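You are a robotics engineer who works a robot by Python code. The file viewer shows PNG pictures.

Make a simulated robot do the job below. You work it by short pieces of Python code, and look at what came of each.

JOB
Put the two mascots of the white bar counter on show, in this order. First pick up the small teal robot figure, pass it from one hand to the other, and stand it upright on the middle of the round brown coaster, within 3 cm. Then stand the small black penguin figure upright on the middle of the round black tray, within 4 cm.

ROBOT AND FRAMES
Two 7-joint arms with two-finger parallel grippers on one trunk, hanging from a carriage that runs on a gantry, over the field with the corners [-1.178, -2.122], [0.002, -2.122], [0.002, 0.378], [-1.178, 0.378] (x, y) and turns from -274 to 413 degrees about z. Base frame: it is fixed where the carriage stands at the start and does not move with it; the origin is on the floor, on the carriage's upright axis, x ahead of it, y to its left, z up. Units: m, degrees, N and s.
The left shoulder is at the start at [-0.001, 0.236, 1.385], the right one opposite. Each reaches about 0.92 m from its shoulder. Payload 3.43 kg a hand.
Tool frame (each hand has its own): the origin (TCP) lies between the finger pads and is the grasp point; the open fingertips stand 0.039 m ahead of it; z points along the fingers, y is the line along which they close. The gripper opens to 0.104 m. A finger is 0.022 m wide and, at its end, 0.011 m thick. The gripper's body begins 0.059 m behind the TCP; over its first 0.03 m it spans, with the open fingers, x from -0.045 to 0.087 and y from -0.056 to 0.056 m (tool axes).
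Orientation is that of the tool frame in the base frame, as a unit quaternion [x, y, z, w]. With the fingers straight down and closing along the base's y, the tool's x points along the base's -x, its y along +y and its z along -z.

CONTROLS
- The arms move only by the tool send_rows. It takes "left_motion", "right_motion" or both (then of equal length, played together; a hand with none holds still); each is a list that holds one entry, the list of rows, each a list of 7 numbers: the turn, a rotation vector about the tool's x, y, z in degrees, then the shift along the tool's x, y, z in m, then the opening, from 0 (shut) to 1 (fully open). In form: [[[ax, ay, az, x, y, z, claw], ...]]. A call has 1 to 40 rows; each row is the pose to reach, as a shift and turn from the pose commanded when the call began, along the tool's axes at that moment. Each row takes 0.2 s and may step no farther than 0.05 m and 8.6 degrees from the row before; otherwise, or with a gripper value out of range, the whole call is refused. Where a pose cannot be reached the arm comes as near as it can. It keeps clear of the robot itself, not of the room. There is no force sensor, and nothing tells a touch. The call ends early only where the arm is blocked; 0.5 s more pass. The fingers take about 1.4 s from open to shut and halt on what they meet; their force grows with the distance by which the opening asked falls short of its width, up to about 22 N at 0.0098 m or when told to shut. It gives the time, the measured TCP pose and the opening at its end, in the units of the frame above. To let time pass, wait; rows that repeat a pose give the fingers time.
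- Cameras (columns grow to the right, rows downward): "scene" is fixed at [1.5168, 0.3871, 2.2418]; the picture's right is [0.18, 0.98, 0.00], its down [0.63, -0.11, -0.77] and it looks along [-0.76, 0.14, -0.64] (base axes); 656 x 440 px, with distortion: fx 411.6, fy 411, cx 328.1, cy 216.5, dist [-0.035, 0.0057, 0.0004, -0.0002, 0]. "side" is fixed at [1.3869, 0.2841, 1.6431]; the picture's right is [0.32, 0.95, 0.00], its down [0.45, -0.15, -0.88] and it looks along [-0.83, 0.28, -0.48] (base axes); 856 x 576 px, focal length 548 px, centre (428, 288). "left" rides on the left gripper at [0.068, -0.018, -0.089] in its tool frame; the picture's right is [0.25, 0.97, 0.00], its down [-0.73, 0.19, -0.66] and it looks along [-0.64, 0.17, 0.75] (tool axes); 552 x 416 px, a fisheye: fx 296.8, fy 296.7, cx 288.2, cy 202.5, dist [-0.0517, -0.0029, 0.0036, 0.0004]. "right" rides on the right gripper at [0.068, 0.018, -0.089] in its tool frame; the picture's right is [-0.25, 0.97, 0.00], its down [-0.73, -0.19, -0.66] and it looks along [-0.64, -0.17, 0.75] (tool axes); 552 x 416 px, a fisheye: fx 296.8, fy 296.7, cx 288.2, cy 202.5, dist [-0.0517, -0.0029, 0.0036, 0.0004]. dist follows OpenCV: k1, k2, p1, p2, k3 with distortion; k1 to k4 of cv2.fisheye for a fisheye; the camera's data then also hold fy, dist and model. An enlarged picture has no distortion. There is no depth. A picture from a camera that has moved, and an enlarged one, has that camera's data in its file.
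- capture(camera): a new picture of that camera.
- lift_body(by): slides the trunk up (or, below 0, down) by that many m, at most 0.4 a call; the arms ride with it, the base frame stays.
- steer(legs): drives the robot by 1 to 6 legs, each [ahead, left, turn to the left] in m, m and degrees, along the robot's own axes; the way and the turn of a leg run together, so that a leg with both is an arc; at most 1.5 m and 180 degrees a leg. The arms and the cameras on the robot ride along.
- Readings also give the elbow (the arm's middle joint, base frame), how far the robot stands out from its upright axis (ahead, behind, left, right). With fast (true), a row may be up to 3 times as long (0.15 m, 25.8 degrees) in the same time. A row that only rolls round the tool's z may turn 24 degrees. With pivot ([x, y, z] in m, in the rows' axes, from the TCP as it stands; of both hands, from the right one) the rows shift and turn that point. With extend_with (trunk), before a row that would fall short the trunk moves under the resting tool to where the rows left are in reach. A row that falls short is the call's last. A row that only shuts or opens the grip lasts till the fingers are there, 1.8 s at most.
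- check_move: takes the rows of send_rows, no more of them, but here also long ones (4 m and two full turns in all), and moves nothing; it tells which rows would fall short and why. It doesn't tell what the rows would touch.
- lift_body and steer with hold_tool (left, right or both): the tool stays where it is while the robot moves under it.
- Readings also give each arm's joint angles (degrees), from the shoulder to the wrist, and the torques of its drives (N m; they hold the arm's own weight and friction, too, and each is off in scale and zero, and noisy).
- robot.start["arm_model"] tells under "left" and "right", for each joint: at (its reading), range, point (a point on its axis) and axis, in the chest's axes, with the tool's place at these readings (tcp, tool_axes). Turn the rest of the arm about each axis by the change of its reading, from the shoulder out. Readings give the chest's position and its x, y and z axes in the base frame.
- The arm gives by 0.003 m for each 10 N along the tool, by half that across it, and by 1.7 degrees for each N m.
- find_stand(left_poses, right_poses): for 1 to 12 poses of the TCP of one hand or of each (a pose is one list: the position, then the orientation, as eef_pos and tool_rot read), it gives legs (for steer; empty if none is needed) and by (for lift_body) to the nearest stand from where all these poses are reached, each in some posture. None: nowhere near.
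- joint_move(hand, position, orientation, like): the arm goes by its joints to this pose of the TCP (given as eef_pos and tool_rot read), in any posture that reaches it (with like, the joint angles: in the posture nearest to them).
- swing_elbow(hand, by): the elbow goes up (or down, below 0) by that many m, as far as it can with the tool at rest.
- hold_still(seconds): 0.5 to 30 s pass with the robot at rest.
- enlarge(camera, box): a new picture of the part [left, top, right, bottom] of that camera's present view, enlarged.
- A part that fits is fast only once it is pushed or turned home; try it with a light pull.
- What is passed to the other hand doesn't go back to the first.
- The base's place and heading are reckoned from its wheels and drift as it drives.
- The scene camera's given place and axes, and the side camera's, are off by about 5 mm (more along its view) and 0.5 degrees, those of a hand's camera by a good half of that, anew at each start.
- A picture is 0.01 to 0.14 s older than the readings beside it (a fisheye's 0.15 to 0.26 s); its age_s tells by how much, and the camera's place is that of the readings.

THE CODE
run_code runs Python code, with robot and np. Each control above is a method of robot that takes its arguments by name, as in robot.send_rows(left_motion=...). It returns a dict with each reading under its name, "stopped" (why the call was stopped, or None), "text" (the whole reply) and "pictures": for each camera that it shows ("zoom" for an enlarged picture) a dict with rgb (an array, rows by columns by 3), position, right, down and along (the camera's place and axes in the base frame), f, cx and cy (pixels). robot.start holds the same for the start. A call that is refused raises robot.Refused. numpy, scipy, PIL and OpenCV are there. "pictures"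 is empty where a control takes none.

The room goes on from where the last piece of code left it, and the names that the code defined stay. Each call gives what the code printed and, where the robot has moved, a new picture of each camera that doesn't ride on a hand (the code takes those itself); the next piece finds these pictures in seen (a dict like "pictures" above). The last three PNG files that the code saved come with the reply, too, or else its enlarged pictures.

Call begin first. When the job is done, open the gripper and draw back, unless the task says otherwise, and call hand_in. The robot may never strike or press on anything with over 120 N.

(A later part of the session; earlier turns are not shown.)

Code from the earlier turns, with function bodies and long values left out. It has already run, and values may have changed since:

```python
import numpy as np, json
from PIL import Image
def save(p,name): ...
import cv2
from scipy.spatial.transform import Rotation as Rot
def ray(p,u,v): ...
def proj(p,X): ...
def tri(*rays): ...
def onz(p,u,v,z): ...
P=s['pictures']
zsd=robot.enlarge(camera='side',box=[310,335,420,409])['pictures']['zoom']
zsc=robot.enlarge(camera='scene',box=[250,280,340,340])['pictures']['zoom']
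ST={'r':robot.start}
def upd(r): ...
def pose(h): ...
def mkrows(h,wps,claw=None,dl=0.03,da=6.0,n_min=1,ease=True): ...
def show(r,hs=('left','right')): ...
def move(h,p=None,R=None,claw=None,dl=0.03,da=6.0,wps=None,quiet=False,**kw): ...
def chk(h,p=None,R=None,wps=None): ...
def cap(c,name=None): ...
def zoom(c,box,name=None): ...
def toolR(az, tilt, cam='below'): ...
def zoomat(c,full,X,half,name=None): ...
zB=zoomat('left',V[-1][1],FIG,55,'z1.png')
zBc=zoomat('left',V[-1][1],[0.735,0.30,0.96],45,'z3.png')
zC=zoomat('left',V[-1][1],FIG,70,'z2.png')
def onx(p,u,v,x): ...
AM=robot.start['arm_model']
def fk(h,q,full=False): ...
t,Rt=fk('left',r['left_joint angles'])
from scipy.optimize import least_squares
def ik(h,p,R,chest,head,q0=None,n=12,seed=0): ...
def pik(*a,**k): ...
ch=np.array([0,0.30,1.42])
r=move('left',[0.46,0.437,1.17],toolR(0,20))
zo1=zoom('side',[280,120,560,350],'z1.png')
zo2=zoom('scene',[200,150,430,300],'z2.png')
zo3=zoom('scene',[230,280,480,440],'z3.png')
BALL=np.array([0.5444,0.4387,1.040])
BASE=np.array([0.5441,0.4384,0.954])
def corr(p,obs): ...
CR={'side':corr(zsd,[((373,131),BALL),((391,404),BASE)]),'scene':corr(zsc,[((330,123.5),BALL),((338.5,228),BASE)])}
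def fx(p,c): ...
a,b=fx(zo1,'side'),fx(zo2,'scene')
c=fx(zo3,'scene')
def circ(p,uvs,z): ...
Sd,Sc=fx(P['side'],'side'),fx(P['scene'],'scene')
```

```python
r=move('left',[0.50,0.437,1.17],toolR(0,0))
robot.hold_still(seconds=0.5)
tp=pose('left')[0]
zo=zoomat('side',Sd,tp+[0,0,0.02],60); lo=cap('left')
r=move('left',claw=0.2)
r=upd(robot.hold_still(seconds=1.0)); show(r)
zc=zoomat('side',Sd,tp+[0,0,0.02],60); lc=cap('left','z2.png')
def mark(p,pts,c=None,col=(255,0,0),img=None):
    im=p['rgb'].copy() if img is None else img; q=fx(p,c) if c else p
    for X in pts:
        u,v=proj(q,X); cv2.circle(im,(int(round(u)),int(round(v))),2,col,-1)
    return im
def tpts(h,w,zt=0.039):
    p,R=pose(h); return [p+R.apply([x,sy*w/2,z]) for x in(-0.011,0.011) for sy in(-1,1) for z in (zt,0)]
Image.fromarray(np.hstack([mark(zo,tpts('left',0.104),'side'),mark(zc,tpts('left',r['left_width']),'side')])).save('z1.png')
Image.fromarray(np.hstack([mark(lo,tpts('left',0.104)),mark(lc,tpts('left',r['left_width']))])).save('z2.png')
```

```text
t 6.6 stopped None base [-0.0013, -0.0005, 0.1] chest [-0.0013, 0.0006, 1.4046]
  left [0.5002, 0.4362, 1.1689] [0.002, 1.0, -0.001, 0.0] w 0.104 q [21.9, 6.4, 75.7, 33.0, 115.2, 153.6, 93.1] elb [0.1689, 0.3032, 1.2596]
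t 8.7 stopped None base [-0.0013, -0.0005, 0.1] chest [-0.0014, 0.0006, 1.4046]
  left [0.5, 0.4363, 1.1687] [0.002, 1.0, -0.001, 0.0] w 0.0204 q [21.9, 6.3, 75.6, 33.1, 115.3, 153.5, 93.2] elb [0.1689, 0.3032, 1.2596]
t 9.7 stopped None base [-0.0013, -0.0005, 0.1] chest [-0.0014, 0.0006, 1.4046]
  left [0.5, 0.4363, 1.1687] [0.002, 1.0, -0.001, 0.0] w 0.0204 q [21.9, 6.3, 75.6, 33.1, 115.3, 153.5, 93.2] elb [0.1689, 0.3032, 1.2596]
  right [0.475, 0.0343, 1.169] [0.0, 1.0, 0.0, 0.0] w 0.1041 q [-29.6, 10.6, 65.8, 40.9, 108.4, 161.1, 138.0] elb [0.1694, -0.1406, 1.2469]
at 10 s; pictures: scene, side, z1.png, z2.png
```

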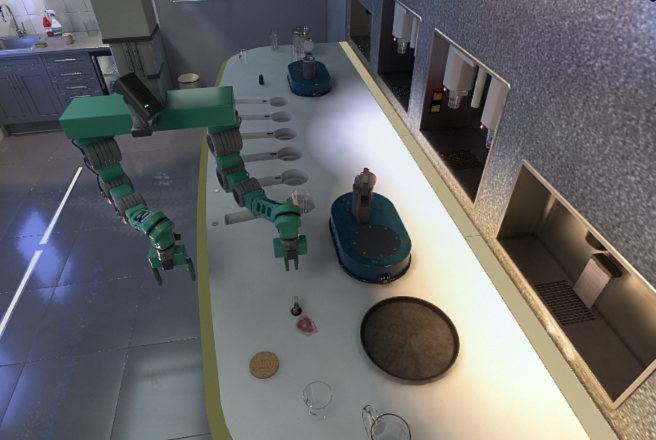

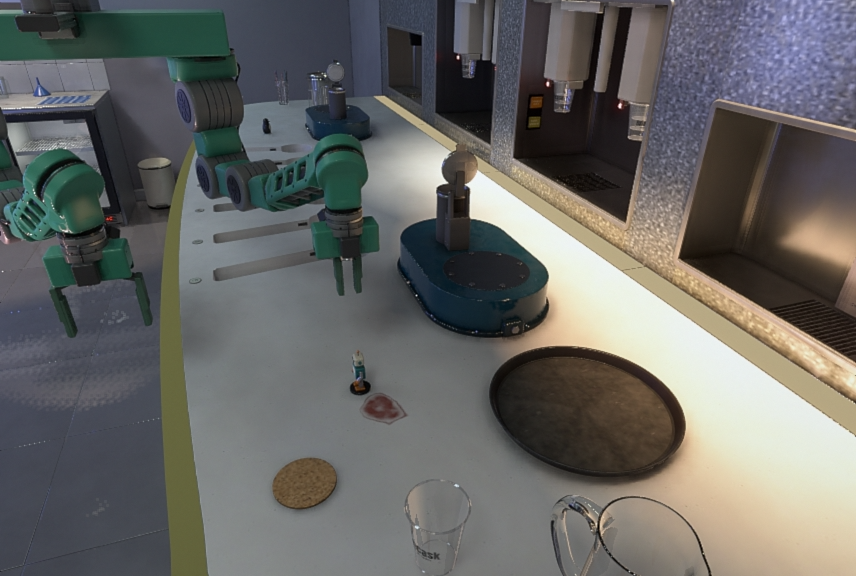

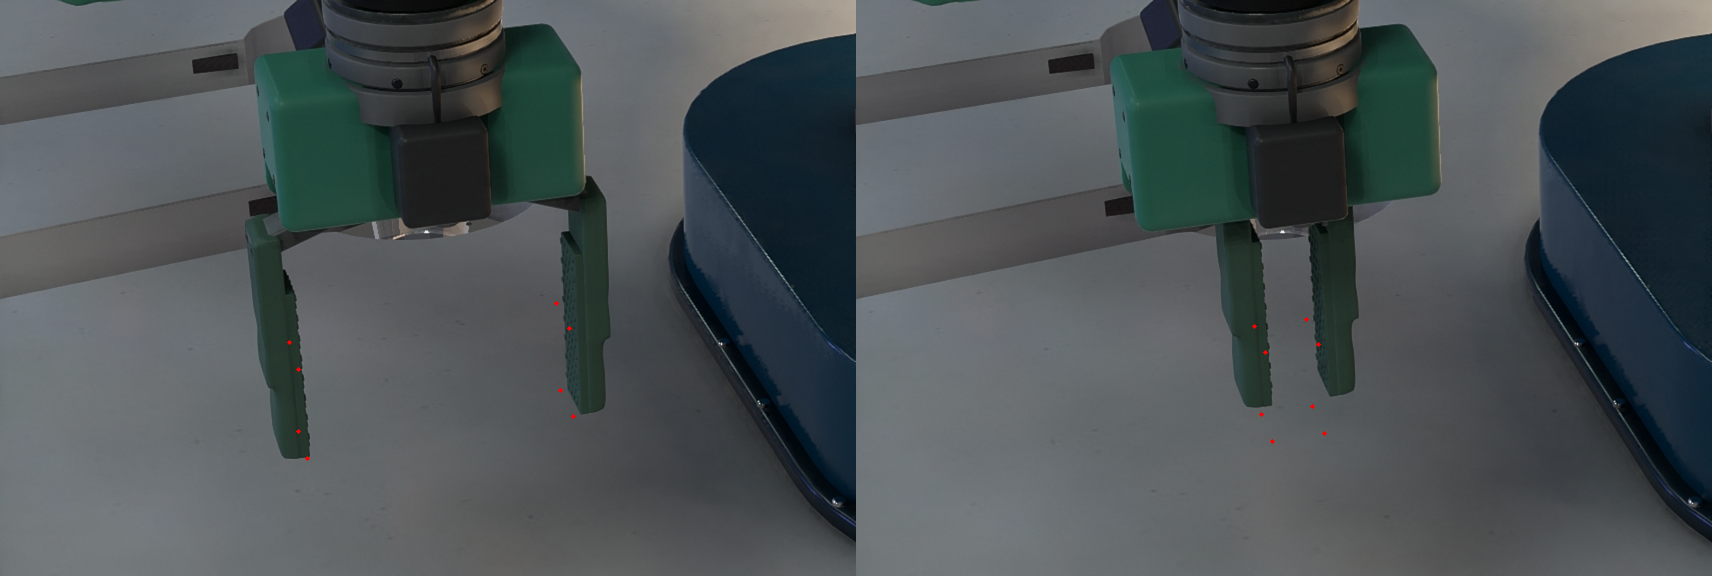

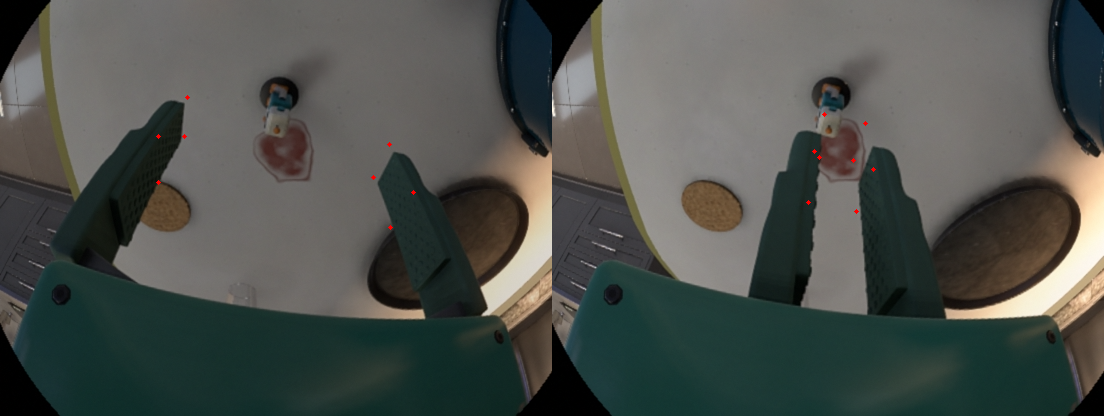

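```python
ims=[];ZZ=[]
for c in (0.2,0.33,0.45,0.6,0.8,1.0):
    r=move('left',claw=c,quiet=True); r=upd(robot.hold_still(seconds=0.6))
    z=zoomat('side',Sd,tp+[0,0,-0.02],36); ZZ.append((z,r['left_width'],pose('left')))
    g=z['rgb'].astype(float); m=(g[...,1]-g[...,0]>8)&(g[...,1]-g[...,2]>3)&(g.sum(2)<260)
    m=cv2.morphologyEx(m.astype(np.uint8),cv2.MORPH_OPEN,np.ones((3,3)))
    n,lab,st,ce=cv2.connectedComponentsWithStats(m)
    q=fx(z,'side'); p,R=pose('left'); w=r['left_width']; out=[]
    for sy in(-1,1):
        u0,v0=proj(q,p+R.apply([-0.011,sy*(w/2+0.004),0])); u1,v1=proj(q,p+R.apply([-0.011,sy*(w/2+0.004),0.039]))
        cols=m[:,int(u1)-8:int(u1)+8]; vb=np.where(cols.sum(1)>3)[0].max()
        out.append(round(0.039*(vb-v0)/(v1-v0),4))
    print(c,w,out)
    ims.append(cv2.resize(z['rgb'],(428,288)))
Image.fromarray(np.vstack([np.hstack(ims[:3]),np.hstack(ims[3:])])).save('z1.png')
```

```text
0.2 0.0204 [np.float64(0.023), np.float64(0.0232)]
0.33 0.0343 [np.float64(0.0257), np.float64(0.0257)]
0.45 0.0463 [np.float64(0.0278), np.float64(0.0281)]
0.6 0.0622 [np.float64(0.0308), np.float64(0.0308)]
0.8 0.0837 [np.float64(0.0344), np.float64(0.0348)]
1.0 0.1035 [np.float64(0.0384), np.float64(0.0384)]
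at 18 s; pictures: scene, side, z1.png
```

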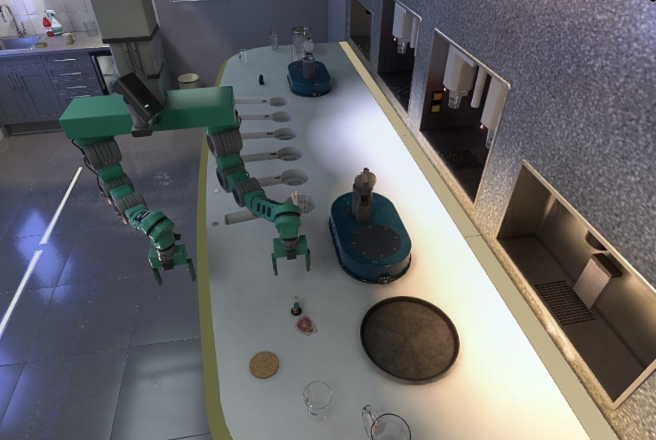

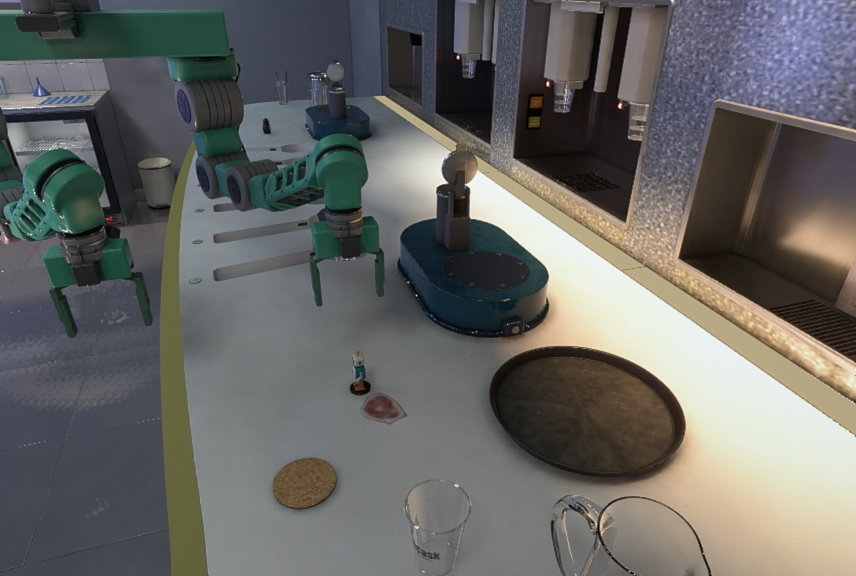

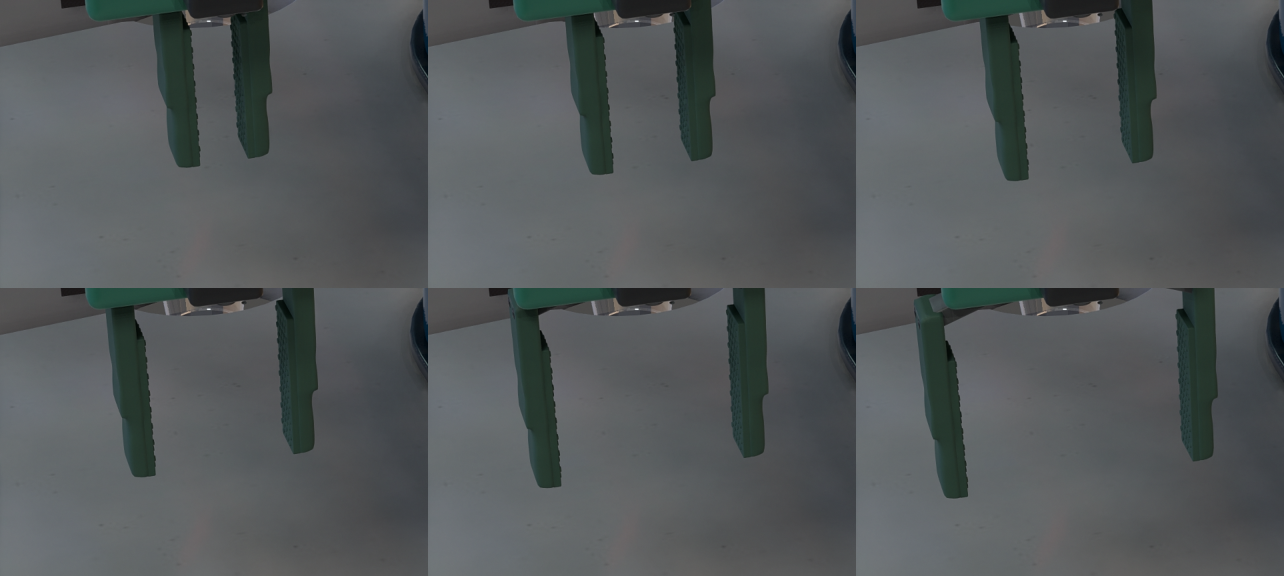

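```python
def ztip(w): return 0.020+0.183*w
def path(h,wps,ch,hd,q0,n=6):
    q=np.array(q0,float); res=[]
    for (pa,Ra),(pb,Rb) in zip(wps[:-1],wps[1:]):
        for t in np.linspace(0,1,n+1)[1:]:
            p=np.array(pa)*(1-t)+np.array(pb)*t; R=Ra*Rot.from_rotvec((Ra.inv()*Rb).as_rotvec()*t)
            o=ik(h,p,R,ch,hd,q0=q,n=0)
            if not o: print('     FAIL at',p,t,'from',q); return
            q=o[0][0]
        print('     ->',q,'elb',o[0][1])
for ch,hd in [(np.array([0,0.24,1.42]),0),(np.array([0,0.24,1.42]),10)]:
  print('=====',ch,hd)
  for hz in (90,75):
    print(' left',hz); path('left',[([0.5,0.44,1.17],toolR(0,0)),([0.538,0.439,1.035],toolR(0,30)),([0.538,0.439,1.12],toolR(0,30)),([0.52,0.33,1.115],toolR(hz-180,30))],ch,hd,[0,6,75,33,115,153,70])
    for cam,tl in (('above',60),('below',50)):
        seen_=[]
        for q,e in ik('right',[0.52,0.31,1.08],toolR(hz,tl,cam),ch,hd,n=10):
            key=(np.sign(q[5]),round(q[6]/120))
            if key in seen_: continue
            seen_.append(key)
            print(' right',hz,cam,q,e)
            path('right',[([0.52,0.31,1.08],toolR(hz,tl,cam)),([0.74,0.295,1.08],toolR(40,tl,cam)),([0.74,0.295,1.0],toolR(40,tl,cam))],ch,hd,q)
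```

```text
===== [0.   0.24 1.42] 0
 left 90
     -> [ -5. -13.  38.  84. 149.  95. 156.] elb [0.064 0.47  1.132]
     -> [ -5. -12.  45.  87. 142. 110. 149.] elb [0.088 0.468 1.148]
     -> [ -4.   3.  50.  60. 160. 137.  53.] elb [0.159 0.464 1.191]
 right 90 above [ -13.   -0.   57.   36. -150.   97. -110.] [0.151 0.039 1.202]
     -> [ -16.   32.   36.   17. -151.   39.  -57.] elb [0.24  0.073 1.258]
     -> [ -16.   45.   11.   18. -134.   30.  -71.] elb [0.26  0.079 1.248]
 right 90 above [-13.  -1.  80.   4.  87. -90. 118.] [0.159 0.041 1.265]
     -> [-16.  34.  44.   2.  54. -35. 136.] elb [0.247 0.075 1.29 ]
     -> [-16.  46.  14.  12.  64. -29. 121.] elb [0.265 0.08  1.259]
 right 90 below [ -15.    1.   59.   37.   79. -100.  -44.] [0.155 0.046 1.209]
     -> [-17.  39.  30.  18.  39. -50. -22.] elb [0.256 0.081 1.273]
     -> [-17.  53.   6.  16.  44. -37. -36.] elb [0.276 0.087 1.273]
 right 90 below [ -15.    4.   49.   47. -164.  102.   75.] [0.156 0.046 1.191]
     -> [ -17.   40.   36.    8. -164.   46.  130.] elb [0.259 0.082 1.295]
     -> [ -17.   54.    7.   12. -153.   36.  123.] elb [0.279 0.088 1.282]
 left 75
     -> [ -5. -13.  38.  84. 149.  95. 156.] elb [0.064 0.47  1.132]
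     -> [ -5. -12.  45.  87. 142. 110. 149.] elb [0.088 0.468 1.148]
     -> [ -4.   8.  51.  50. 153. 147.  32.] elb [0.181 0.462 1.211]
 right 75 above [ -15.  -15.   69.   40. -147.   79.  -93.] [0.106 0.033 1.199]
     -> [ -16.   32.   37.   15. -150.   39.  -58.] elb [0.241 0.073 1.262]
     -> [ -16.   45.   12.   17. -134.   30.  -71.] elb [0.261 0.079 1.25 ]
 right 75 above [-15. -17.  95.   5.  79. -71. 119.] [0.115 0.035 1.269]
     -> [-16.  34.  43.   3.  53. -35. 136.] elb [0.247 0.075 1.288]
     -> [-16.  46.  14.  12.  64. -29. 121.] elb [0.265 0.08  1.259]
 right 75 below [-17. -11.  66.  44.  68. -86. -37.] [0.116 0.04  1.198]
     -> [-17.  39.  31.  17.  40. -49. -23.] elb [0.256 0.081 1.276]
     -> [-17.  53.   6.  15.  44. -37. -37.] elb [0.276 0.087 1.274]
 right 75 below [ -17.   -7.   55.   55. -164.   89.   95.] [0.118 0.04  1.178]
     -> [ -17.   40.   36.    8. -164.   46.  130.] elb [0.259 0.082 1.295]
     -> [ -17.   54.    7.   12. -153.   36.  123.] elb [0.279 0.088 1.282]
===== [0.   0.24 1.42] 10
 left 90
     -> [-14.  -6.  40.  74. 150.  92. 156.] elb [0.061 0.465 1.145]
     -> [-14.  -5.  46.  76. 144. 107. 150.] elb [0.081 0.464 1.163]
     -> [-14.  15.  41.  55. 161. 134.  54.] elb [0.155 0.46  1.204]
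 right 90 above [  -4.  -14.   69.   39. -150.   96. -109.] [0.152 0.035 1.201]
     -> [  -7.   15.   52.   21. -155.   42.  -53.] elb [0.238 0.067 1.237]
     -> [  -7.   23.   36.   20. -143.   33.  -63.] elb [0.251 0.071 1.219]
 right 90 above [ -4. -16.  83.  22.  87. -92. 123.] [0.155 0.035 1.236]
     -> [ -7.  16.  60.   8.  49. -38. 143.] elb [0.243 0.068 1.263]
     -> [ -7.  23.  42.  11.  58. -31. 129.] elb [0.257 0.073 1.236]
 right 90 below [  -6.  -12.   67.   44.   79. -100.  -42.] [0.157 0.041 1.199]
     -> [ -8.  22.  45.  26.  38. -55. -17.] elb [0.254 0.075 1.24 ]
     -> [ -8.  28.  32.  22.  40. -44. -27.] elb [0.264 0.078 1.228]
 right 90 below [  -6.  -10.   61.   49. -164.  102.   77.] [0.157 0.041 1.188]
     FAIL at [0.74  0.295 1.08 ] 1.0 from [  -7.   13.   60.   18. -164.   58.  121.]
 left 75
     -> [-14.  -6.  40.  74. 150.  92. 156.] elb [0.061 0.465 1.145]
     -> [-14.  -5.  46.  76. 144. 107. 150.] elb [0.081 0.464 1.163]
     -> [-14.  21.  42.  44. 156. 142.  33.] elb [0.177 0.458 1.229]
 right 75 above [  -6.  -25.   68.   53. -149.   80.  -90.] [0.108 0.027 1.182]
     -> [  -7.   16.   48.   26. -157.   43.  -52.] elb [0.237 0.067 1.226]
     -> [  -7.   23.   33.   24. -144.   34.  -61.] elb [0.249 0.07  1.212]
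 right 75 below [ -8. -22.  67.  55.  67. -87. -34.] [0.119 0.033 1.184]
     -> [ -8.  22.  43.  27.  38. -55. -16.] elb [0.254 0.075 1.237]
     -> [ -8.  28.  31.  23.  40. -44. -26.] elb [0.263 0.078 1.226]
 right 75 below [  -8.  -20.   63.   59. -164.   88.   96.] [0.12  0.034 1.176]
     FAIL at [0.74  0.295 1.08 ] 1.0 from [  -7.   12.   67.   10. -164.   54.  125.]
at 18 s; pictures: none, as the robot has not moved
```

```python
R=toolR(82,60,'above')
pik('right',[0.50,-0.02,1.20],R,np.array([0,0,1.405]),0)
try:
    r=upd(robot.joint_move(hand='right',position=[0.50,-0.02,1.20],orientation=[float(x) for x in R.as_quat()],like=[-8,-10,80,25,87,-92,123]))
    show(r)
except robot.Refused as e: print('refused',e)
```

```text
[  -4.  -18.   80.   49. -158.  110. -102.] elb [ 0.109 -0.229  1.209]
    [  -4.  -23.   95.   34.   92. -107.  143.] elb [ 0.102 -0.229  1.242]
t 24.8 stopped None base [-0.0013, -0.0005, 0.1] chest [-0.0012, -0.0004, 1.3932]
  left [0.5, 0.4362, 1.1688] [0.002, 1.0, -0.001, 0.0] w 0.1035 q [21.9, 6.9, 78.7, 29.6, 114.9, 154.0, 92.8] elb [0.1714, 0.3053, 1.2556]
  right [0.501, -0.0201, 1.2007] [0.654, 0.569, 0.376, -0.328] w 0.1041 q [-3.8, -21.7, 94.2, 34.9, 92.4, -107.9, 145.5] elb [0.1018, -0.2293, 1.2264]
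at 25 s; pictures: scene, side
```

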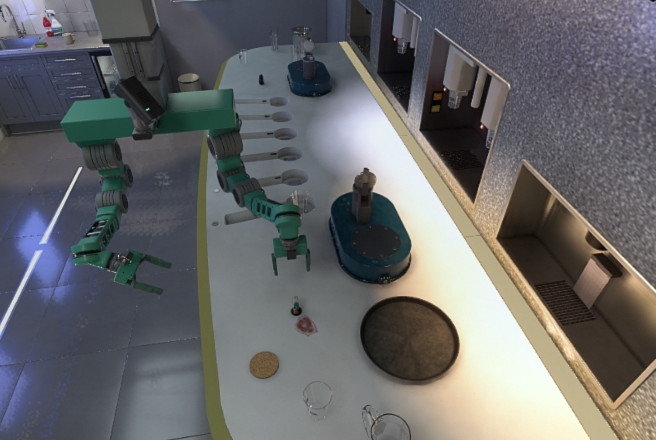

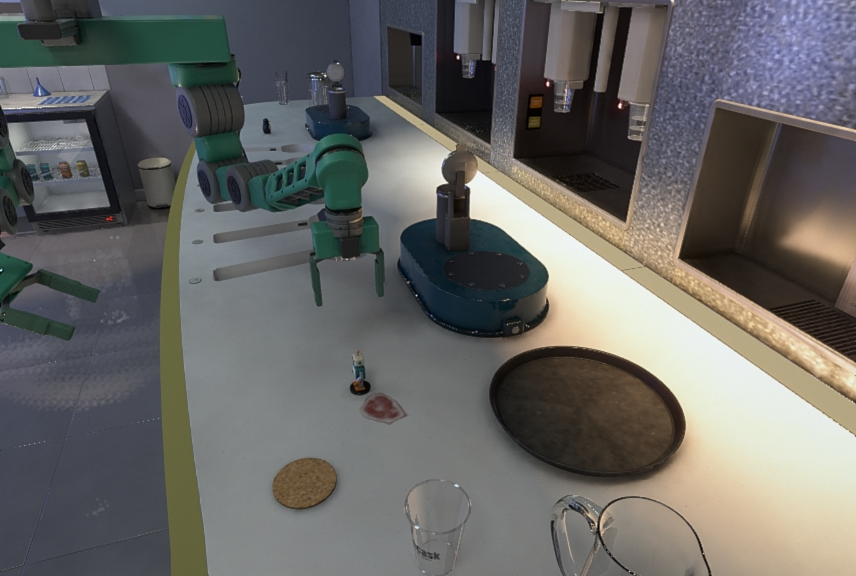

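```python
move('right',[0.52,-0.12,1.20],toolR(82,60,'above'))
move('left',[0.52,0.25,1.18],toolR(-8,10))
r=upd(robot.steer(legs=[[0,0.24,0],[0,0,8]])); show(r); print(r['text'])
```

```text
t 26.0 stopped None base [-0.0013, -0.0005, 0.1] chest [-0.001, -0.0004, 1.3777]
  right [0.5187, -0.1194, 1.1996] [0.653, 0.568, 0.378, -0.329] w 0.1041 q [7.9, -12.9, 88.8, 33.3, 104.2, -123.4, 149.7] elb [0.1282, -0.2517, 1.2192]
t 27.9 stopped None base [-0.0013, -0.0005, 0.1] chest [-0.0024, -0.0003, 1.3823]
  left [0.5205, 0.2513, 1.181] [0.068, 0.994, -0.005, 0.087] w 0.1035 q [2.3, -5.8, 81.3, 47.7, 120.2, 149.6, 109.2] elb [0.1485, 0.2412, 1.2146]
t 30.4 stopped None base [-0.0019, 0.2361, 8.2] chest [-0.0034, 0.2338, 1.3817]
  left [0.4792, 0.5585, 1.18] [-0.004, 0.996, 0.001, 0.088] w 0.1035 q [2.4, -5.8, 81.1, 47.9, 120.4, 149.5, 109.2] elb [0.111, 0.4947, 1.2139]
  right [0.5292, 0.1883, 1.1991] [0.612, 0.614, 0.352, -0.354] w 0.1041 q [7.8, -13.1, 88.6, 33.4, 104.0, -123.2, 149.4] elb [0.1645, 0.0036, 1.2206]
clock: 30.4
left_eef_pos: [0.4792, 0.5585, 1.18]
left_tool_rot: [-0.004, 0.996, 0.001, 0.088]
left_width: 0.1035
left_joint angles: [2.4, -5.8, 81.1, 47.9, 120.4, 149.5, 109.2]
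left_joint torques: [-1.47, 17.27, 15.24, 8.33, -0.24, 0.08, -0.16]
left_elbow: [0.111, 0.4947, 1.2139]
right_eef_pos: [0.5292, 0.1883, 1.1991]
right_tool_rot: [0.612, 0.614, 0.352, -0.354]
right_width: 0.1041
right_joint angles: [7.8, -13.1, 88.6, 33.4, 104.0, -123.2, 149.4]
right_joint torques: [0.82, 13.71, 17.82, 10.11, 1.15, 0.95, -0.09]
right_elbow: [0.1645, 0.0036, 1.2206]
trunk travel left (down, up): [-0.395, 0.245]
robot x, y, heading: [-0.0019, 0.2361, 8.2]
stands out: [0.587, 0.106, 0.319, 0.361]
chest position: [-0.0034, 0.2338, 1.3817]
chest axes: [[0.9896, 0.1438, 0.0], [-0.1438, 0.9896, -0.0002], [0.0, 0.0002, 1.0]]
at 30 s; pictures: scene, side
```

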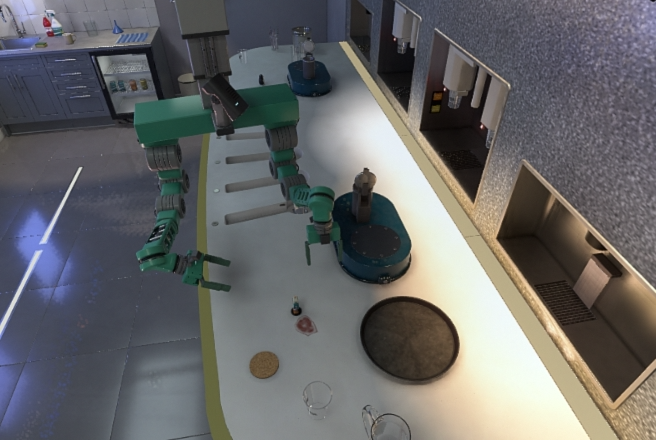

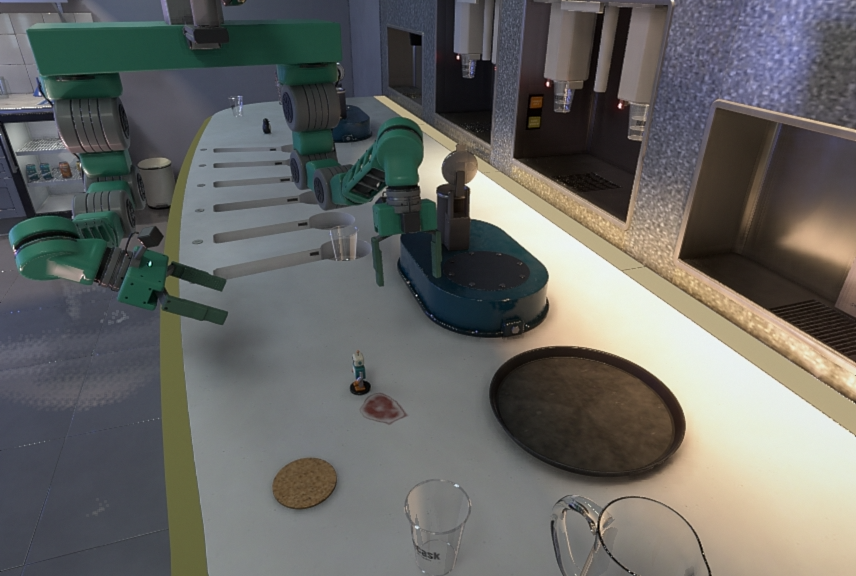

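```python
r=upd(robot.lift_body(by=0.04)); show(r)
def findball(z,X,rad=0.003,dbg=False):
    g=z['rgb'].astype(float); hsv=cv2.cvtColor(z['rgb'],cv2.COLOR_RGB2HSV)
    m=((hsv[...,0]>7)&(hsv[...,0]<22)&(hsv[...,1]>110)&(hsv[...,2]>35)).astype(np.uint8)
    m=cv2.morphologyEx(m,cv2.MORPH_OPEN,np.ones((3,3)));m=cv2.morphologyEx(m,cv2.MORPH_CLOSE,np.ones((5,5)))
    cs,_=cv2.findContours(m,cv2.RETR_EXTERNAL,cv2.CHAIN_APPROX_NONE); u=proj(z,X); best=None
    for c in cs:
        if len(c)<15: continue
        (x,y),(a,b),_=cv2.fitEllipse(cv2.convexHull(c)) if len(cv2.convexHull(c))>=5 else ((0,0),(0,0),0)
        d=np.hypot(x-u[0],y-u[1])
        if best is None or d<best[0]: best=(d,x,y,a,b)
    return best
OBS={'left':[],'right':[]}; TH=[]
def obs(h,X=None):
    X=BALL if X is None else X
    upd(robot.hold_still(seconds=0.6))
    full=cap(h); z=zoomat(h,full,X,40); b=findball(z,X)
    print(h,'uv',proj(full,X).round(0),'det',np.round(b,1))
    im=z['rgb'].copy(); cv2.circle(im,(int(b[1]),int(b[2])),int(b[4]/2)+3,(0,255,0),1); TH.append(cv2.resize(im,(276,276)))
    OBS[h].append((z,b[1],b[2],pose(h)))
for p,R in [([0.47,0.50,1.15],toolR(0,10)),([0.46,0.44,1.12],toolR(0,30)),([0.55,0.44,1.14],toolR(0,10)),([0.51,0.47,1.13],toolR(-45,25)),([0.54,0.50,1.13],toolR(-90,25)),([0.56,0.45,1.14],toolR(-90,20))]:
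    move('left',p,R); obs('left')
Image.fromarray(np.vstack([np.hstack(TH[:3]),np.hstack(TH[3:6])])).save('z1.png')
```

```text
t 31.6 stopped None base [-0.0019, 0.2363, 8.2] chest [-0.0018, 0.2341, 1.4203]
  left [0.4779, 0.5577, 1.2204] [-0.004, 0.996, 0.001, 0.088] w 0.1035 q [2.4, -5.7, 81.5, 47.5, 120.2, 149.8, 109.0] elb [0.1098, 0.4971, 1.2575]
  right [0.5275, 0.1905, 1.2396] [0.612, 0.614, 0.352, -0.354] w 0.1041 q [7.8, -13.0, 88.8, 33.4, 104.1, -123.3, 149.7] elb [0.1605, 0.0013, 1.2586]
t 32.8 stopped None base [-0.0019, 0.2363, 8.2] chest [-0.0018, 0.2342, 1.4203]
  left [0.4725, 0.5005, 1.1502] [0.0, 0.996, 0.002, 0.088] w 0.1035 q [-4.4, -12.0, 70.8, 60.3, 126.2, 140.4, 122.0] elb [0.0905, 0.4743, 1.2127]
left uv [200. 131.] det [ 16.6 288.4 290.5  42.4  44.1]
t 34.7 stopped None base [-0.0019, 0.2363, 8.2] chest [-0.0018, 0.2341, 1.42]
  left [0.4579, 0.44, 1.1209] [-0.002, 0.967, 0.001, 0.254] w 0.1035 q [-12.4, -27.9, 59.0, 87.6, 143.1, 108.4, 148.9] elb [0.0052, 0.4641, 1.1594]
left uv [274. 134.] det [ 12.1 287.6 279.5  47.4  51.4]
t 36.6 stopped None base [-0.002, 0.2363, 8.2] chest [-0.0031, 0.2339, 1.4195]
  left [0.5517, 0.4389, 1.1386] [0.003, 0.996, 0.001, 0.089] w 0.1035 q [-11.3, 9.6, 57.8, 46.6, 132.1, 130.5, 135.2] elb [0.1562, 0.4565, 1.2312]
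left uv [296.  63.] det [ 21.8 289.5 293.6  49.6  57.5]
t 39.3 stopped None base [-0.0019, 0.2363, 8.2] chest [-0.002, 0.2338, 1.4249]
  left [0.5084, 0.4719, 1.128] [0.376, 0.901, -0.085, 0.2] w 0.1035 q [0.0, -8.7, 62.4, 61.3, 157.8, 122.8, 90.0] elb [0.0912, 0.4851, 1.1983]
left uv [289. 104.] det [ 14.9 264.6 291.3  50.   55.5]
t 41.9 stopped None base [-0.0019, 0.2363, 8.2] chest [-0.0019, 0.2339, 1.4249]
  left [0.5413, 0.4994, 1.1322] [0.689, 0.692, -0.153, 0.15] w 0.1035 q [3.7, 18.3, 57.4, 29.3, 152.0, 139.6, 32.1] elb [0.1768, 0.5102, 1.2683]
left uv [288. 112.] det [ 22.6 253.  303.8  47.5  52.4]
t 43.4 stopped None base [-0.002, 0.2363, 8.2] chest [-0.0024, 0.2339, 1.4249]
  left [0.5584, 0.45, 1.1405] [0.697, 0.696, -0.121, 0.123] w 0.1035 q [-2.9, 21.4, 54.8, 30.3, 149.4, 136.4, 39.3] elb [0.1883, 0.4883, 1.271]
left uv [275.  60.] det [ 23.1 258.3 302.9  47.9  56.4]
at 44 s; pictures: scene, side, z1.png
```

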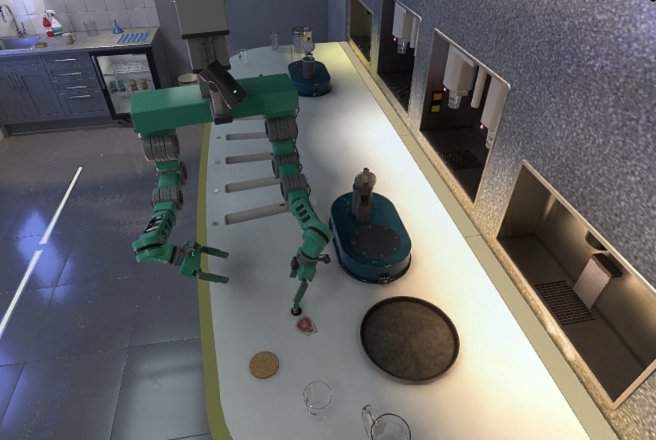

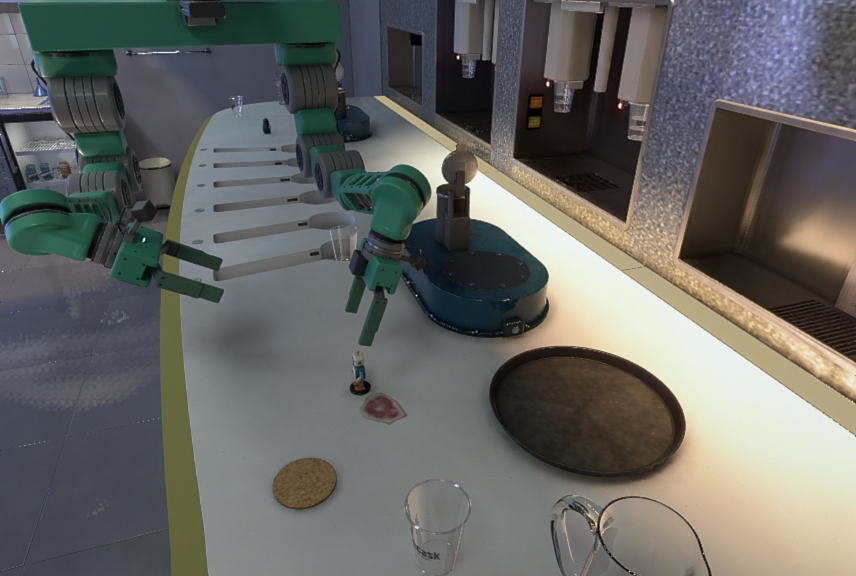

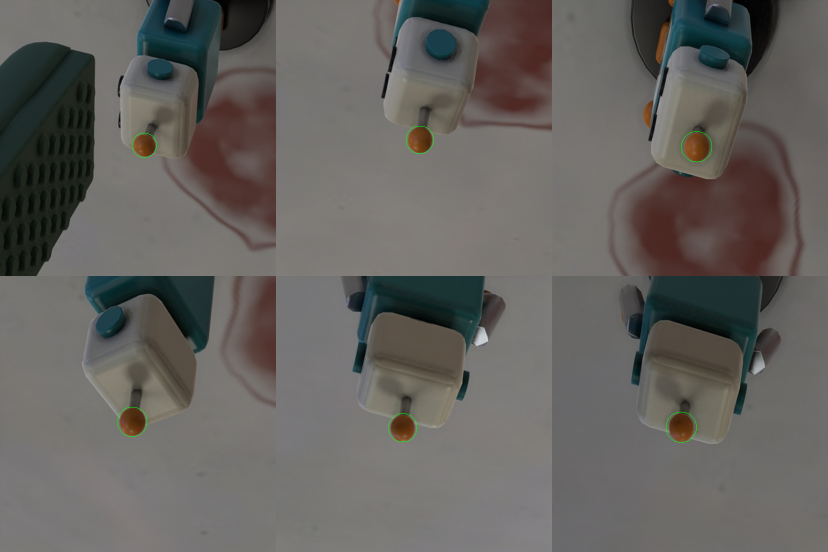

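```python
move('left',[0.44,0.53,1.19],toolR(-10,15))
TH=[]
for p,R in [([0.54,0.33,1.17],toolR(90,60,'above')),([0.55,0.38,1.10],toolR(90,60,'above')),([0.51,0.36,1.09],toolR(60,60,'above')),([0.50,0.34,1.12],toolR(45,75,'above')),([0.57,0.33,1.08],toolR(100,75,'above')),([0.54,0.30,1.12],toolR(90,80,'above'))]:
    move('right',p,R); obs('right')
Image.fromarray(np.vstack([np.hstack(TH[:3]),np.hstack(TH[3:6])])).save('z1.png')
def cfix(p,x):
    # x: small rotation (rad) and shift (m) in the camera's own axes
    M=np.array([p['right'],p['down'],p['along']]).T; M2=M@Rot.from_rotvec(x[:3]).as_matrix()
    q=dict(p); q['position']=np.array(p['position'])+M@x[3:6]; q['right'],q['down'],q['along']=M2.T; return q
def resid(x):
    out=[]
    for h,xx in(('left',x[3:9]),('right',x[9:15])):
        for z,u,v,_ in OBS[h]:
            o,d=ray(cfix(z,xx),u,v); e=(x[:3]-o); e=e-d*(e@d); out+=list(e/0.0005)
        out+=list(xx[:3]/np.radians(0.3))+list(xx[3:]/0.003)
    return np.array(out)
so=least_squares(resid,np.r_[BALL,np.zeros(12)],x_scale=0.001)
print(so.x[:3]); print('L',np.degrees(so.x[3:6]),so.x[6:9]); print('R',np.degrees(so.x[9:12]),so.x[12:15]); print((so.fun*0.5).round(1))
print('sd',np.sqrt(np.diag(np.linalg.inv(so.jac.T@so.jac))))
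```

```text
t 47.3 stopped None base [-0.0019, 0.2363, 8.2] chest [-0.0013, 0.2343, 1.426]
  left [0.4423, 0.531, 1.1885] [0.083, 0.988, -0.012, 0.13] w 0.1035 q [1.5, -18.4, 72.0, 72.1, 127.2, 145.6, 105.0] elb [0.0642, 0.4831, 1.2085]
t 49.0 stopped None base [-0.0019, 0.2363, 8.2] chest [-0.0017, 0.2347, 1.4216]
  right [0.5409, 0.3304, 1.1713] [0.611, 0.614, 0.352, -0.354] w 0.1041 q [-7.6, -3.7, 73.2, 32.2, 87.7, -99.5, 138.6] elb [0.1785, 0.0399, 1.2396]
right uv [309. 130.] det [ 30.5 235.9 295.7  37.5  38.9]
t 50.7 stopped None base [-0.0019, 0.2362, 8.2] chest [-0.0016, 0.2346, 1.4216]
  right [0.55, 0.3808, 1.0999] [0.613, 0.612, 0.354, -0.353] w 0.1041 q [-12.4, 4.2, 61.2, 27.1, 83.0, -87.2, 128.4] elb [0.196, 0.0618, 1.2277]
right uv [288. 141.] det [ 34.3 244.5 283.2  55.6  57.2]
t 52.8 stopped None base [-0.0019, 0.2363, 8.2] chest [-0.0014, 0.2348, 1.4216]
  right [0.5096, 0.3595, 1.0903] [0.749, 0.433, 0.434, -0.251] w 0.1041 q [-18.9, -32.7, 78.0, 50.2, 54.4, -55.1, 147.4] elb [0.0819, 0.0242, 1.1968]
right uv [275. 100.] det [ 29.5 256.6 315.6  49.3  53.8]
t 54.7 stopped None base [-0.0019, 0.2363, 8.2] chest [-0.0015, 0.2348, 1.4216]
  right [0.501, 0.3394, 1.1206] [0.735, 0.3, 0.562, -0.231] w 0.1041 q [-22.9, -47.4, 78.2, 62.6, 42.2, -26.4, 149.9] elb [0.0302, -0.0006, 1.1942]
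right uv [260. 156.] det [ 25.6 261.  300.1  43.3  45.8]
t 58.0 stopped None base [-0.002, 0.2363, 8.2] chest [-0.0016, 0.2348, 1.4216]
  right [0.5692, 0.3301, 1.0783] [0.51, 0.609, 0.39, -0.466] w 0.1041 q [-4.1, 22.1, 38.8, 20.7, 107.6, -103.3, 114.8] elb [0.2489, 0.0482, 1.2238]
right uv [282.  99.] det [ 26.5 255.4 305.   45.2  50.1]
t 59.4 stopped None base [-0.0019, 0.2363, 8.2] chest [-0.0018, 0.2349, 1.421]
  right [0.5399, 0.3007, 1.1201] [0.541, 0.541, 0.457, -0.454] w 0.1041 q [-1.7, -3.7, 54.3, 40.6, 108.8, -96.1, 121.9] elb [0.1687, 0.0222, 1.1857]
right uv [308. 131.] det [ 28.6 240.  299.5  38.6  41.3]
[0.5415 0.4386 1.0382]
L [-0.0136  0.2927 -0.2012] [-0.0009 -0.004   0.0043]
R [ 0.123   0.2274 -0.1079] [ 0.0005  0.0024 -0.0017]
[ 0.1  0.8 -0.1  0.5 -0.1  0.8 -0.2 -0.8 -0.2  0.   0.4 -0.2 -0.4  0.4
 -0.4  0.2 -0.2  0.1 -0.   0.5 -0.3 -0.2 -0.7  0.7  0.3  0.1  0.1 -0.3
 -0.5 -0.3  0.1  0.   0.1  0.2 -0.3 -0.2 -0.3  0.1  0.3 -0.   0.1  0.1
  0.2  0.4 -0.2  0.1  0.4 -0.3]
sd [0.0003 0.0003 0.0013 0.0048 0.0044 0.0044 0.001  0.0015 0.0014 0.004
 0.0039 0.0047 0.001  0.0012 0.002 ]
at 60 s; pictures: scene, side, z1.png
```

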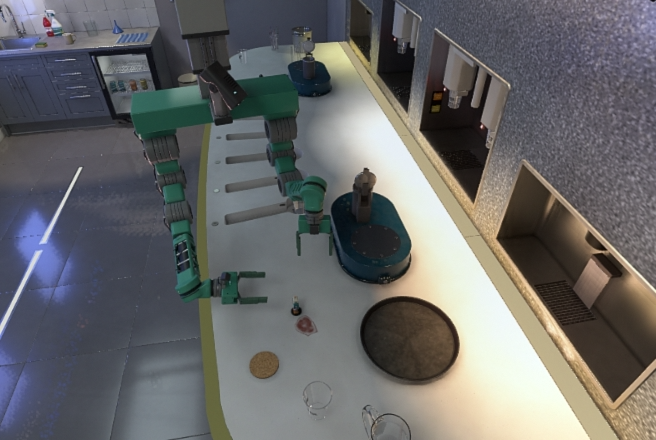

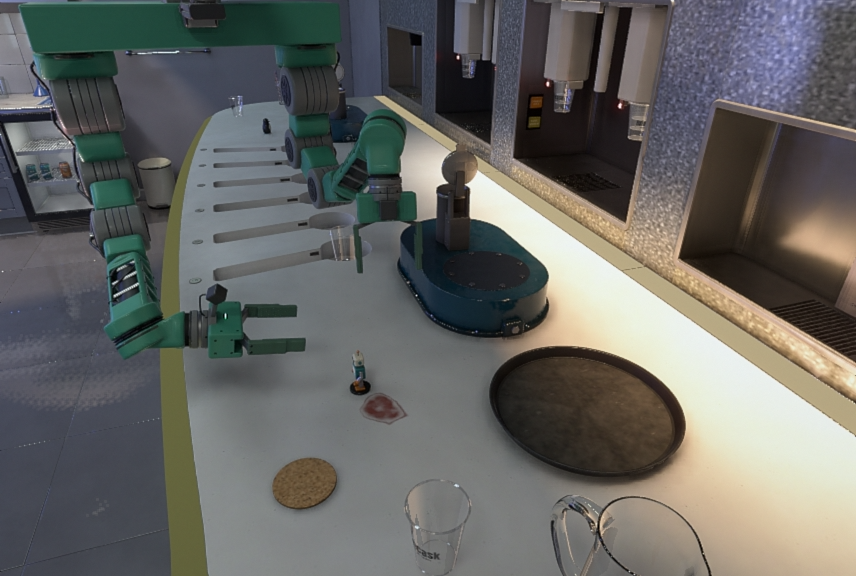

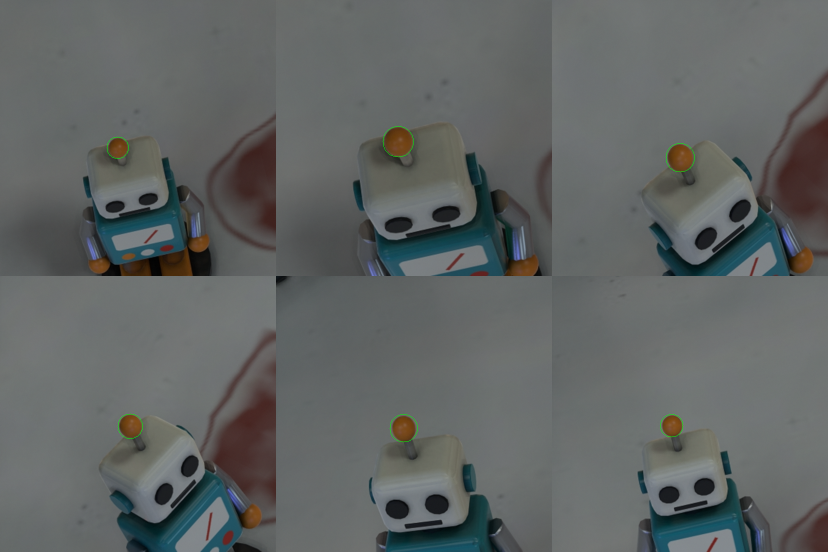

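```python
CAL={'left':so.x[3:9].copy(),'right':so.x[9:15].copy()}
BALL=so.x[:3].copy()
def C(p,h): return cfix(p,CAL[h]) if h in CAL else fx(p,h)
full=cap('right'); zf=zoomat('right',C(full,'right'),BALL-[0,0,0.04],62,'z1.png'); zf=C(zf,'right')
def ony(p,u,v,y):
    o,d=ray(p,u,v); return o+d*(y-o[1])/d[1]
# rectified front view on plane y=0.429
def rectify(p,origin,ex,ey,W=0.07,H=0.11,res=0.0002):
    us,vs=np.meshgrid(np.arange(-W/2,W/2,res),np.arange(H,0,-res))
    X=np.array(origin)+us[...,None]*np.array(ex)+vs[...,None]*np.array(ey)-p['position']
    mx=p['cx']+p['f']*(X@p['right'])/(X@p['along']); my=p['cy']+p['f']*(X@p['down'])/(X@p['along'])
    im=cv2.remap(p['rgb'],mx.astype(np.float32),my.astype(np.float32),cv2.INTER_LINEAR)
    im=np.clip(im*1.5,0,255).astype(np.uint8)
    for k in np.arange(0,H,0.01):
        y=int((H-k)/res); cv2.line(im,(0,y),(12,y),(255,255,0),1); cv2.putText(im,'%d'%round(k*1000),(14,y+4),0,0.35,(255,255,0))
    for k in np.arange(-round(W/2,2)+0.01,W/2,0.01):
        x=int((k+W/2)/res); cv2.line(im,(x,0),(x,10),(255,255,0),1)
    return im
a=rectify(zf,[BALL[0],0.429,0.948],[1,0,0],[0,0,1]); b=rectify(zf,[BALL[0],0.4386,0.948],[1,0,0],[0,0,1])
Image.fromarray(np.hstack([a,b])).save('z2.png')
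```

```text
at 60 s; pictures: z1.png, z2.png
```

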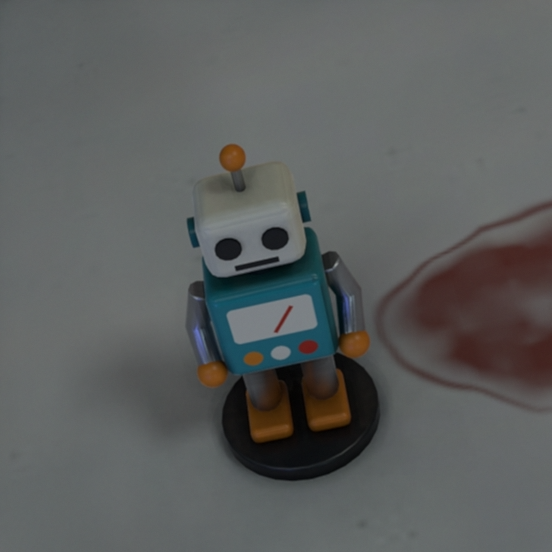

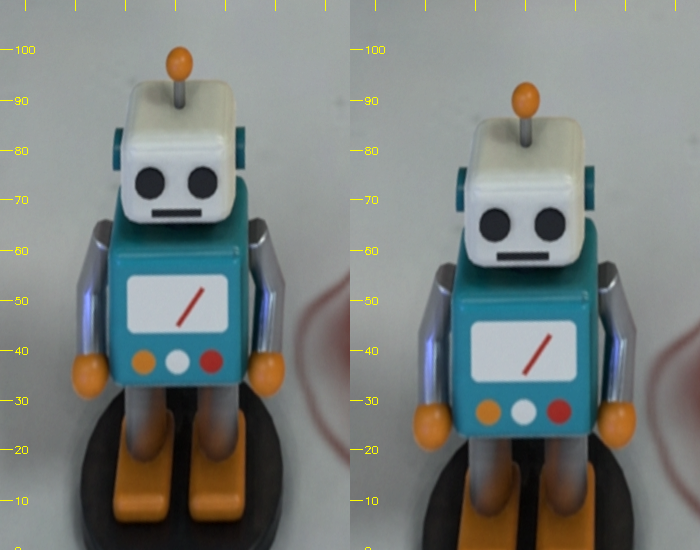

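```python
move('right',[0.53,0.18,1.15],toolR(90,60,'above'))
ZC=0.948
HEAD=np.array([BALL[0],BALL[1],1.0205]); RL=toolR(0.5,30); dL=RL.apply([0,0,1])
GL=HEAD+(0.007-ztip(0.018))*dL; print(GL)
move('left',GL-0.09*dL,RL,claw=0.48)
def settle(h,p,R,n=2,tol=0.0006):
    for i in range(n):
        upd(robot.hold_still(seconds=0.5)); p0,R0=pose(h)
        if np.linalg.norm(p0-p)<tol and (R0.inv()*R).magnitude()<np.radians(0.35): break
        move(h,p,R,quiet=True)
    upd(robot.hold_still(seconds=0.5)); p0,R0=pose(h); print('err mm',(p0-p)*1000,'deg',np.degrees((R0*R.inv()).as_rotvec()))
move('left',GL-0.035*dL,RL,dl=0.012); settle('left',GL-0.035*dL,RL)
full=cap('left'); z=zoomat('left',C(full,'left'),HEAD,100); 
Image.fromarray(mark(C(z,'left'),[BALL,HEAD]+tpts('left',0.05,ztip(0.05)))).save('z1.png')
zs=zoomat('side',Sd,HEAD,50,'z2.png')
```

```text
t 61.5 stopped None base [-0.0019, 0.2363, 8.2] chest [-0.0016, 0.2334, 1.4191]
  right [0.5286, 0.1796, 1.1511] [0.614, 0.611, 0.354, -0.352] w 0.1041 q [9.0, -11.7, 68.0, 47.9, 102.0, -120.5, 143.4] elb [0.1554, -0.0007, 1.2015]
[0.5334 0.4386 1.0346]
t 63.0 stopped None base [-0.0019, 0.2363, 8.2] chest [-0.0015, 0.2332, 1.4187]
  left [0.4857, 0.4383, 1.1112] [-0.004, 0.965, 0.002, 0.261] w 0.0504 q [-12.3, -17.9, 49.5, 87.4, 143.3, 107.8, 149.5] elb [0.0313, 0.4626, 1.1464]
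t 64.5 stopped None base [-0.0019, 0.2363, 8.2] chest [-0.0015, 0.2331, 1.4187]
  left [0.5177, 0.4369, 1.0657] [-0.004, 0.967, 0.001, 0.254] w 0.0504 q [-12.2, -11.7, 43.8, 80.3, 147.1, 99.7, 153.3] elb [0.0501, 0.4614, 1.1425]
err mm [ 0.3339 -1.1107 -0.2219] deg [-0.0587 -0.1287 -0.2787]
at 67 s; pictures: scene, side, z1.png, z2.png
```

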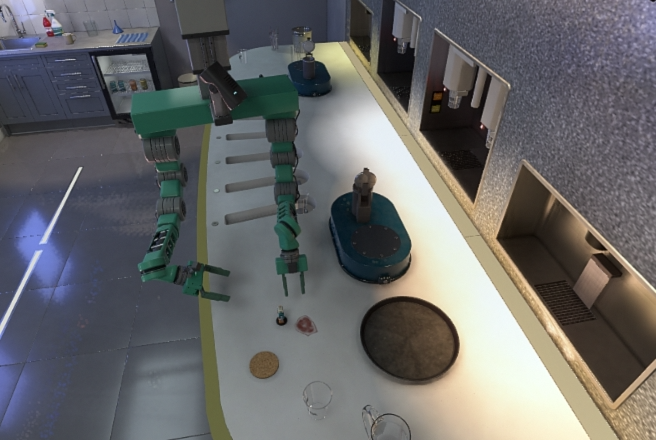

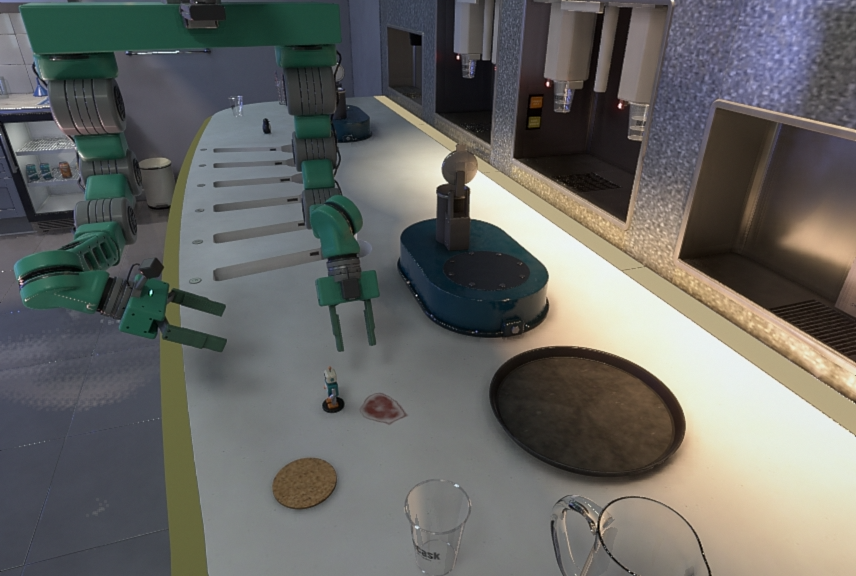

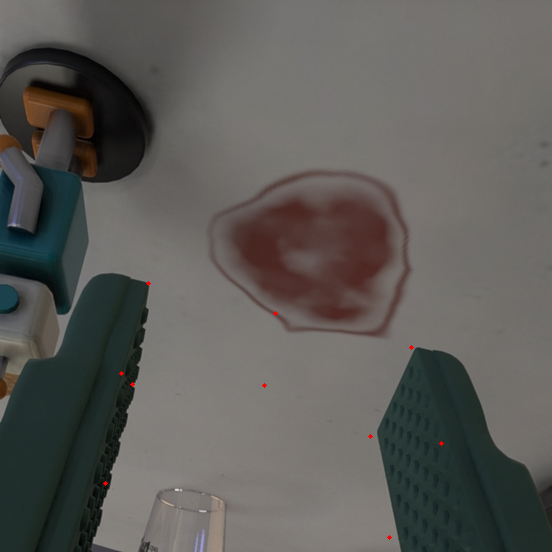

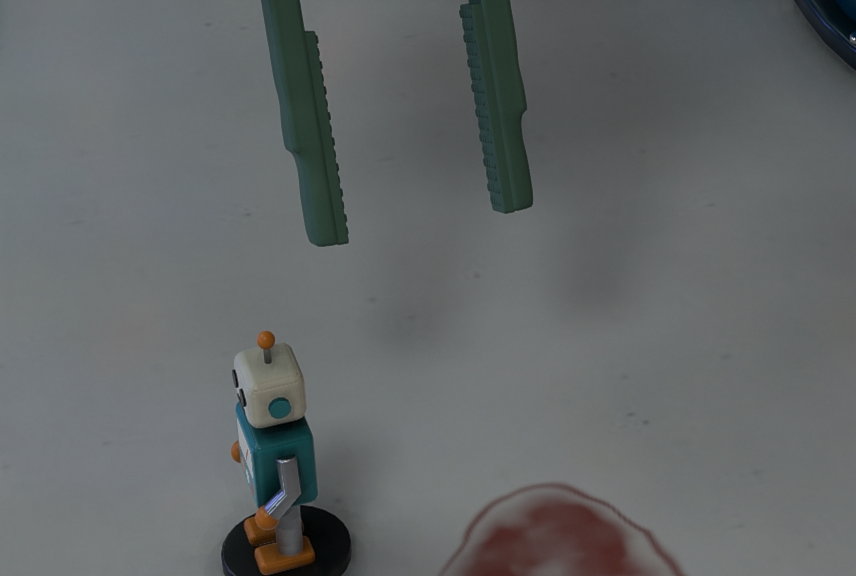

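```python
def recal_fixed():
    global Sd,Sc
    CR['side']=corr(zsd,[((373,131),BALL0),((391,404),BALL0-[0,0,0.086])]); CR['scene']=corr(zsc,[((330,123.5),BALL0),((338.5,228),BALL0-[0,0,0.086])])
    Sd,Sc=fx(P['side'],'side'),fx(P['scene'],'scene')
BALL0=BALL.copy(); recal_fixed()
est=onz(fx(zs,'side'),266,340,BALL[2]); print('side est',est)
def seeball(h,X,name=None,half=45):
    full=cap(h); z=C(zoomat(h,C(full,h),X,half),h); b=findball(z,X)
    im=z['rgb'].copy(); cv2.circle(im,(int(b[1]),int(b[2])),int(b[4]/2)+3,(0,255,0),1)
    if name: Image.fromarray(im).save(name)
    print(h,'det',np.round(b,1)); return ray(z,b[1],b[2]),z
move('left',GL-0.09*dL,RL,dl=0.02)
move('left',np.r_[est[:2],1.0205]-0.11*dL,RL,dl=0.02); upd(robot.hold_still(seconds=0.6))
ra,za=seeball('left',est,'z1.png',70)
rb,zb=seeball('right',est,'z2.png',40)
print(tri(ra,rb))
```

```text
corr deg 0.5036092380299291
corr deg 0.49197380057984474
side est [0.5759 0.3795 1.0382]
t 68.1 stopped None base [-0.0019, 0.2363, 8.2] chest [-0.0014, 0.2331, 1.4187]
  left [0.4906, 0.4396, 1.1129] [-0.007, 0.966, 0.002, 0.26] w 0.0504 q [-12.3, -16.6, 48.7, 86.9, 142.9, 108.1, 149.8] elb [0.0377, 0.4643, 1.1476]
t 69.4 stopped None base [-0.0019, 0.2363, 8.2] chest [-0.0016, 0.2331, 1.4187]
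  left [0.5189, 0.3779, 1.1145] [-0.003, 0.966, 0.001, 0.258] w 0.0504 q [-19.6, -8.1, 46.7, 79.6, 139.7, 107.8, 155.9] elb [0.0661, 0.443, 1.1558]
left det [  6.3 275.3 303.6  28.7  31.4]
right det [  6.2 247.7 314.   27.   31.9]
(array([0.5743, 0.3786, 1.039 ]), [0.0004492983627283154, 0.00044929836272841636])
at 70 s; pictures: scene, side, z1.png, z2.png
```

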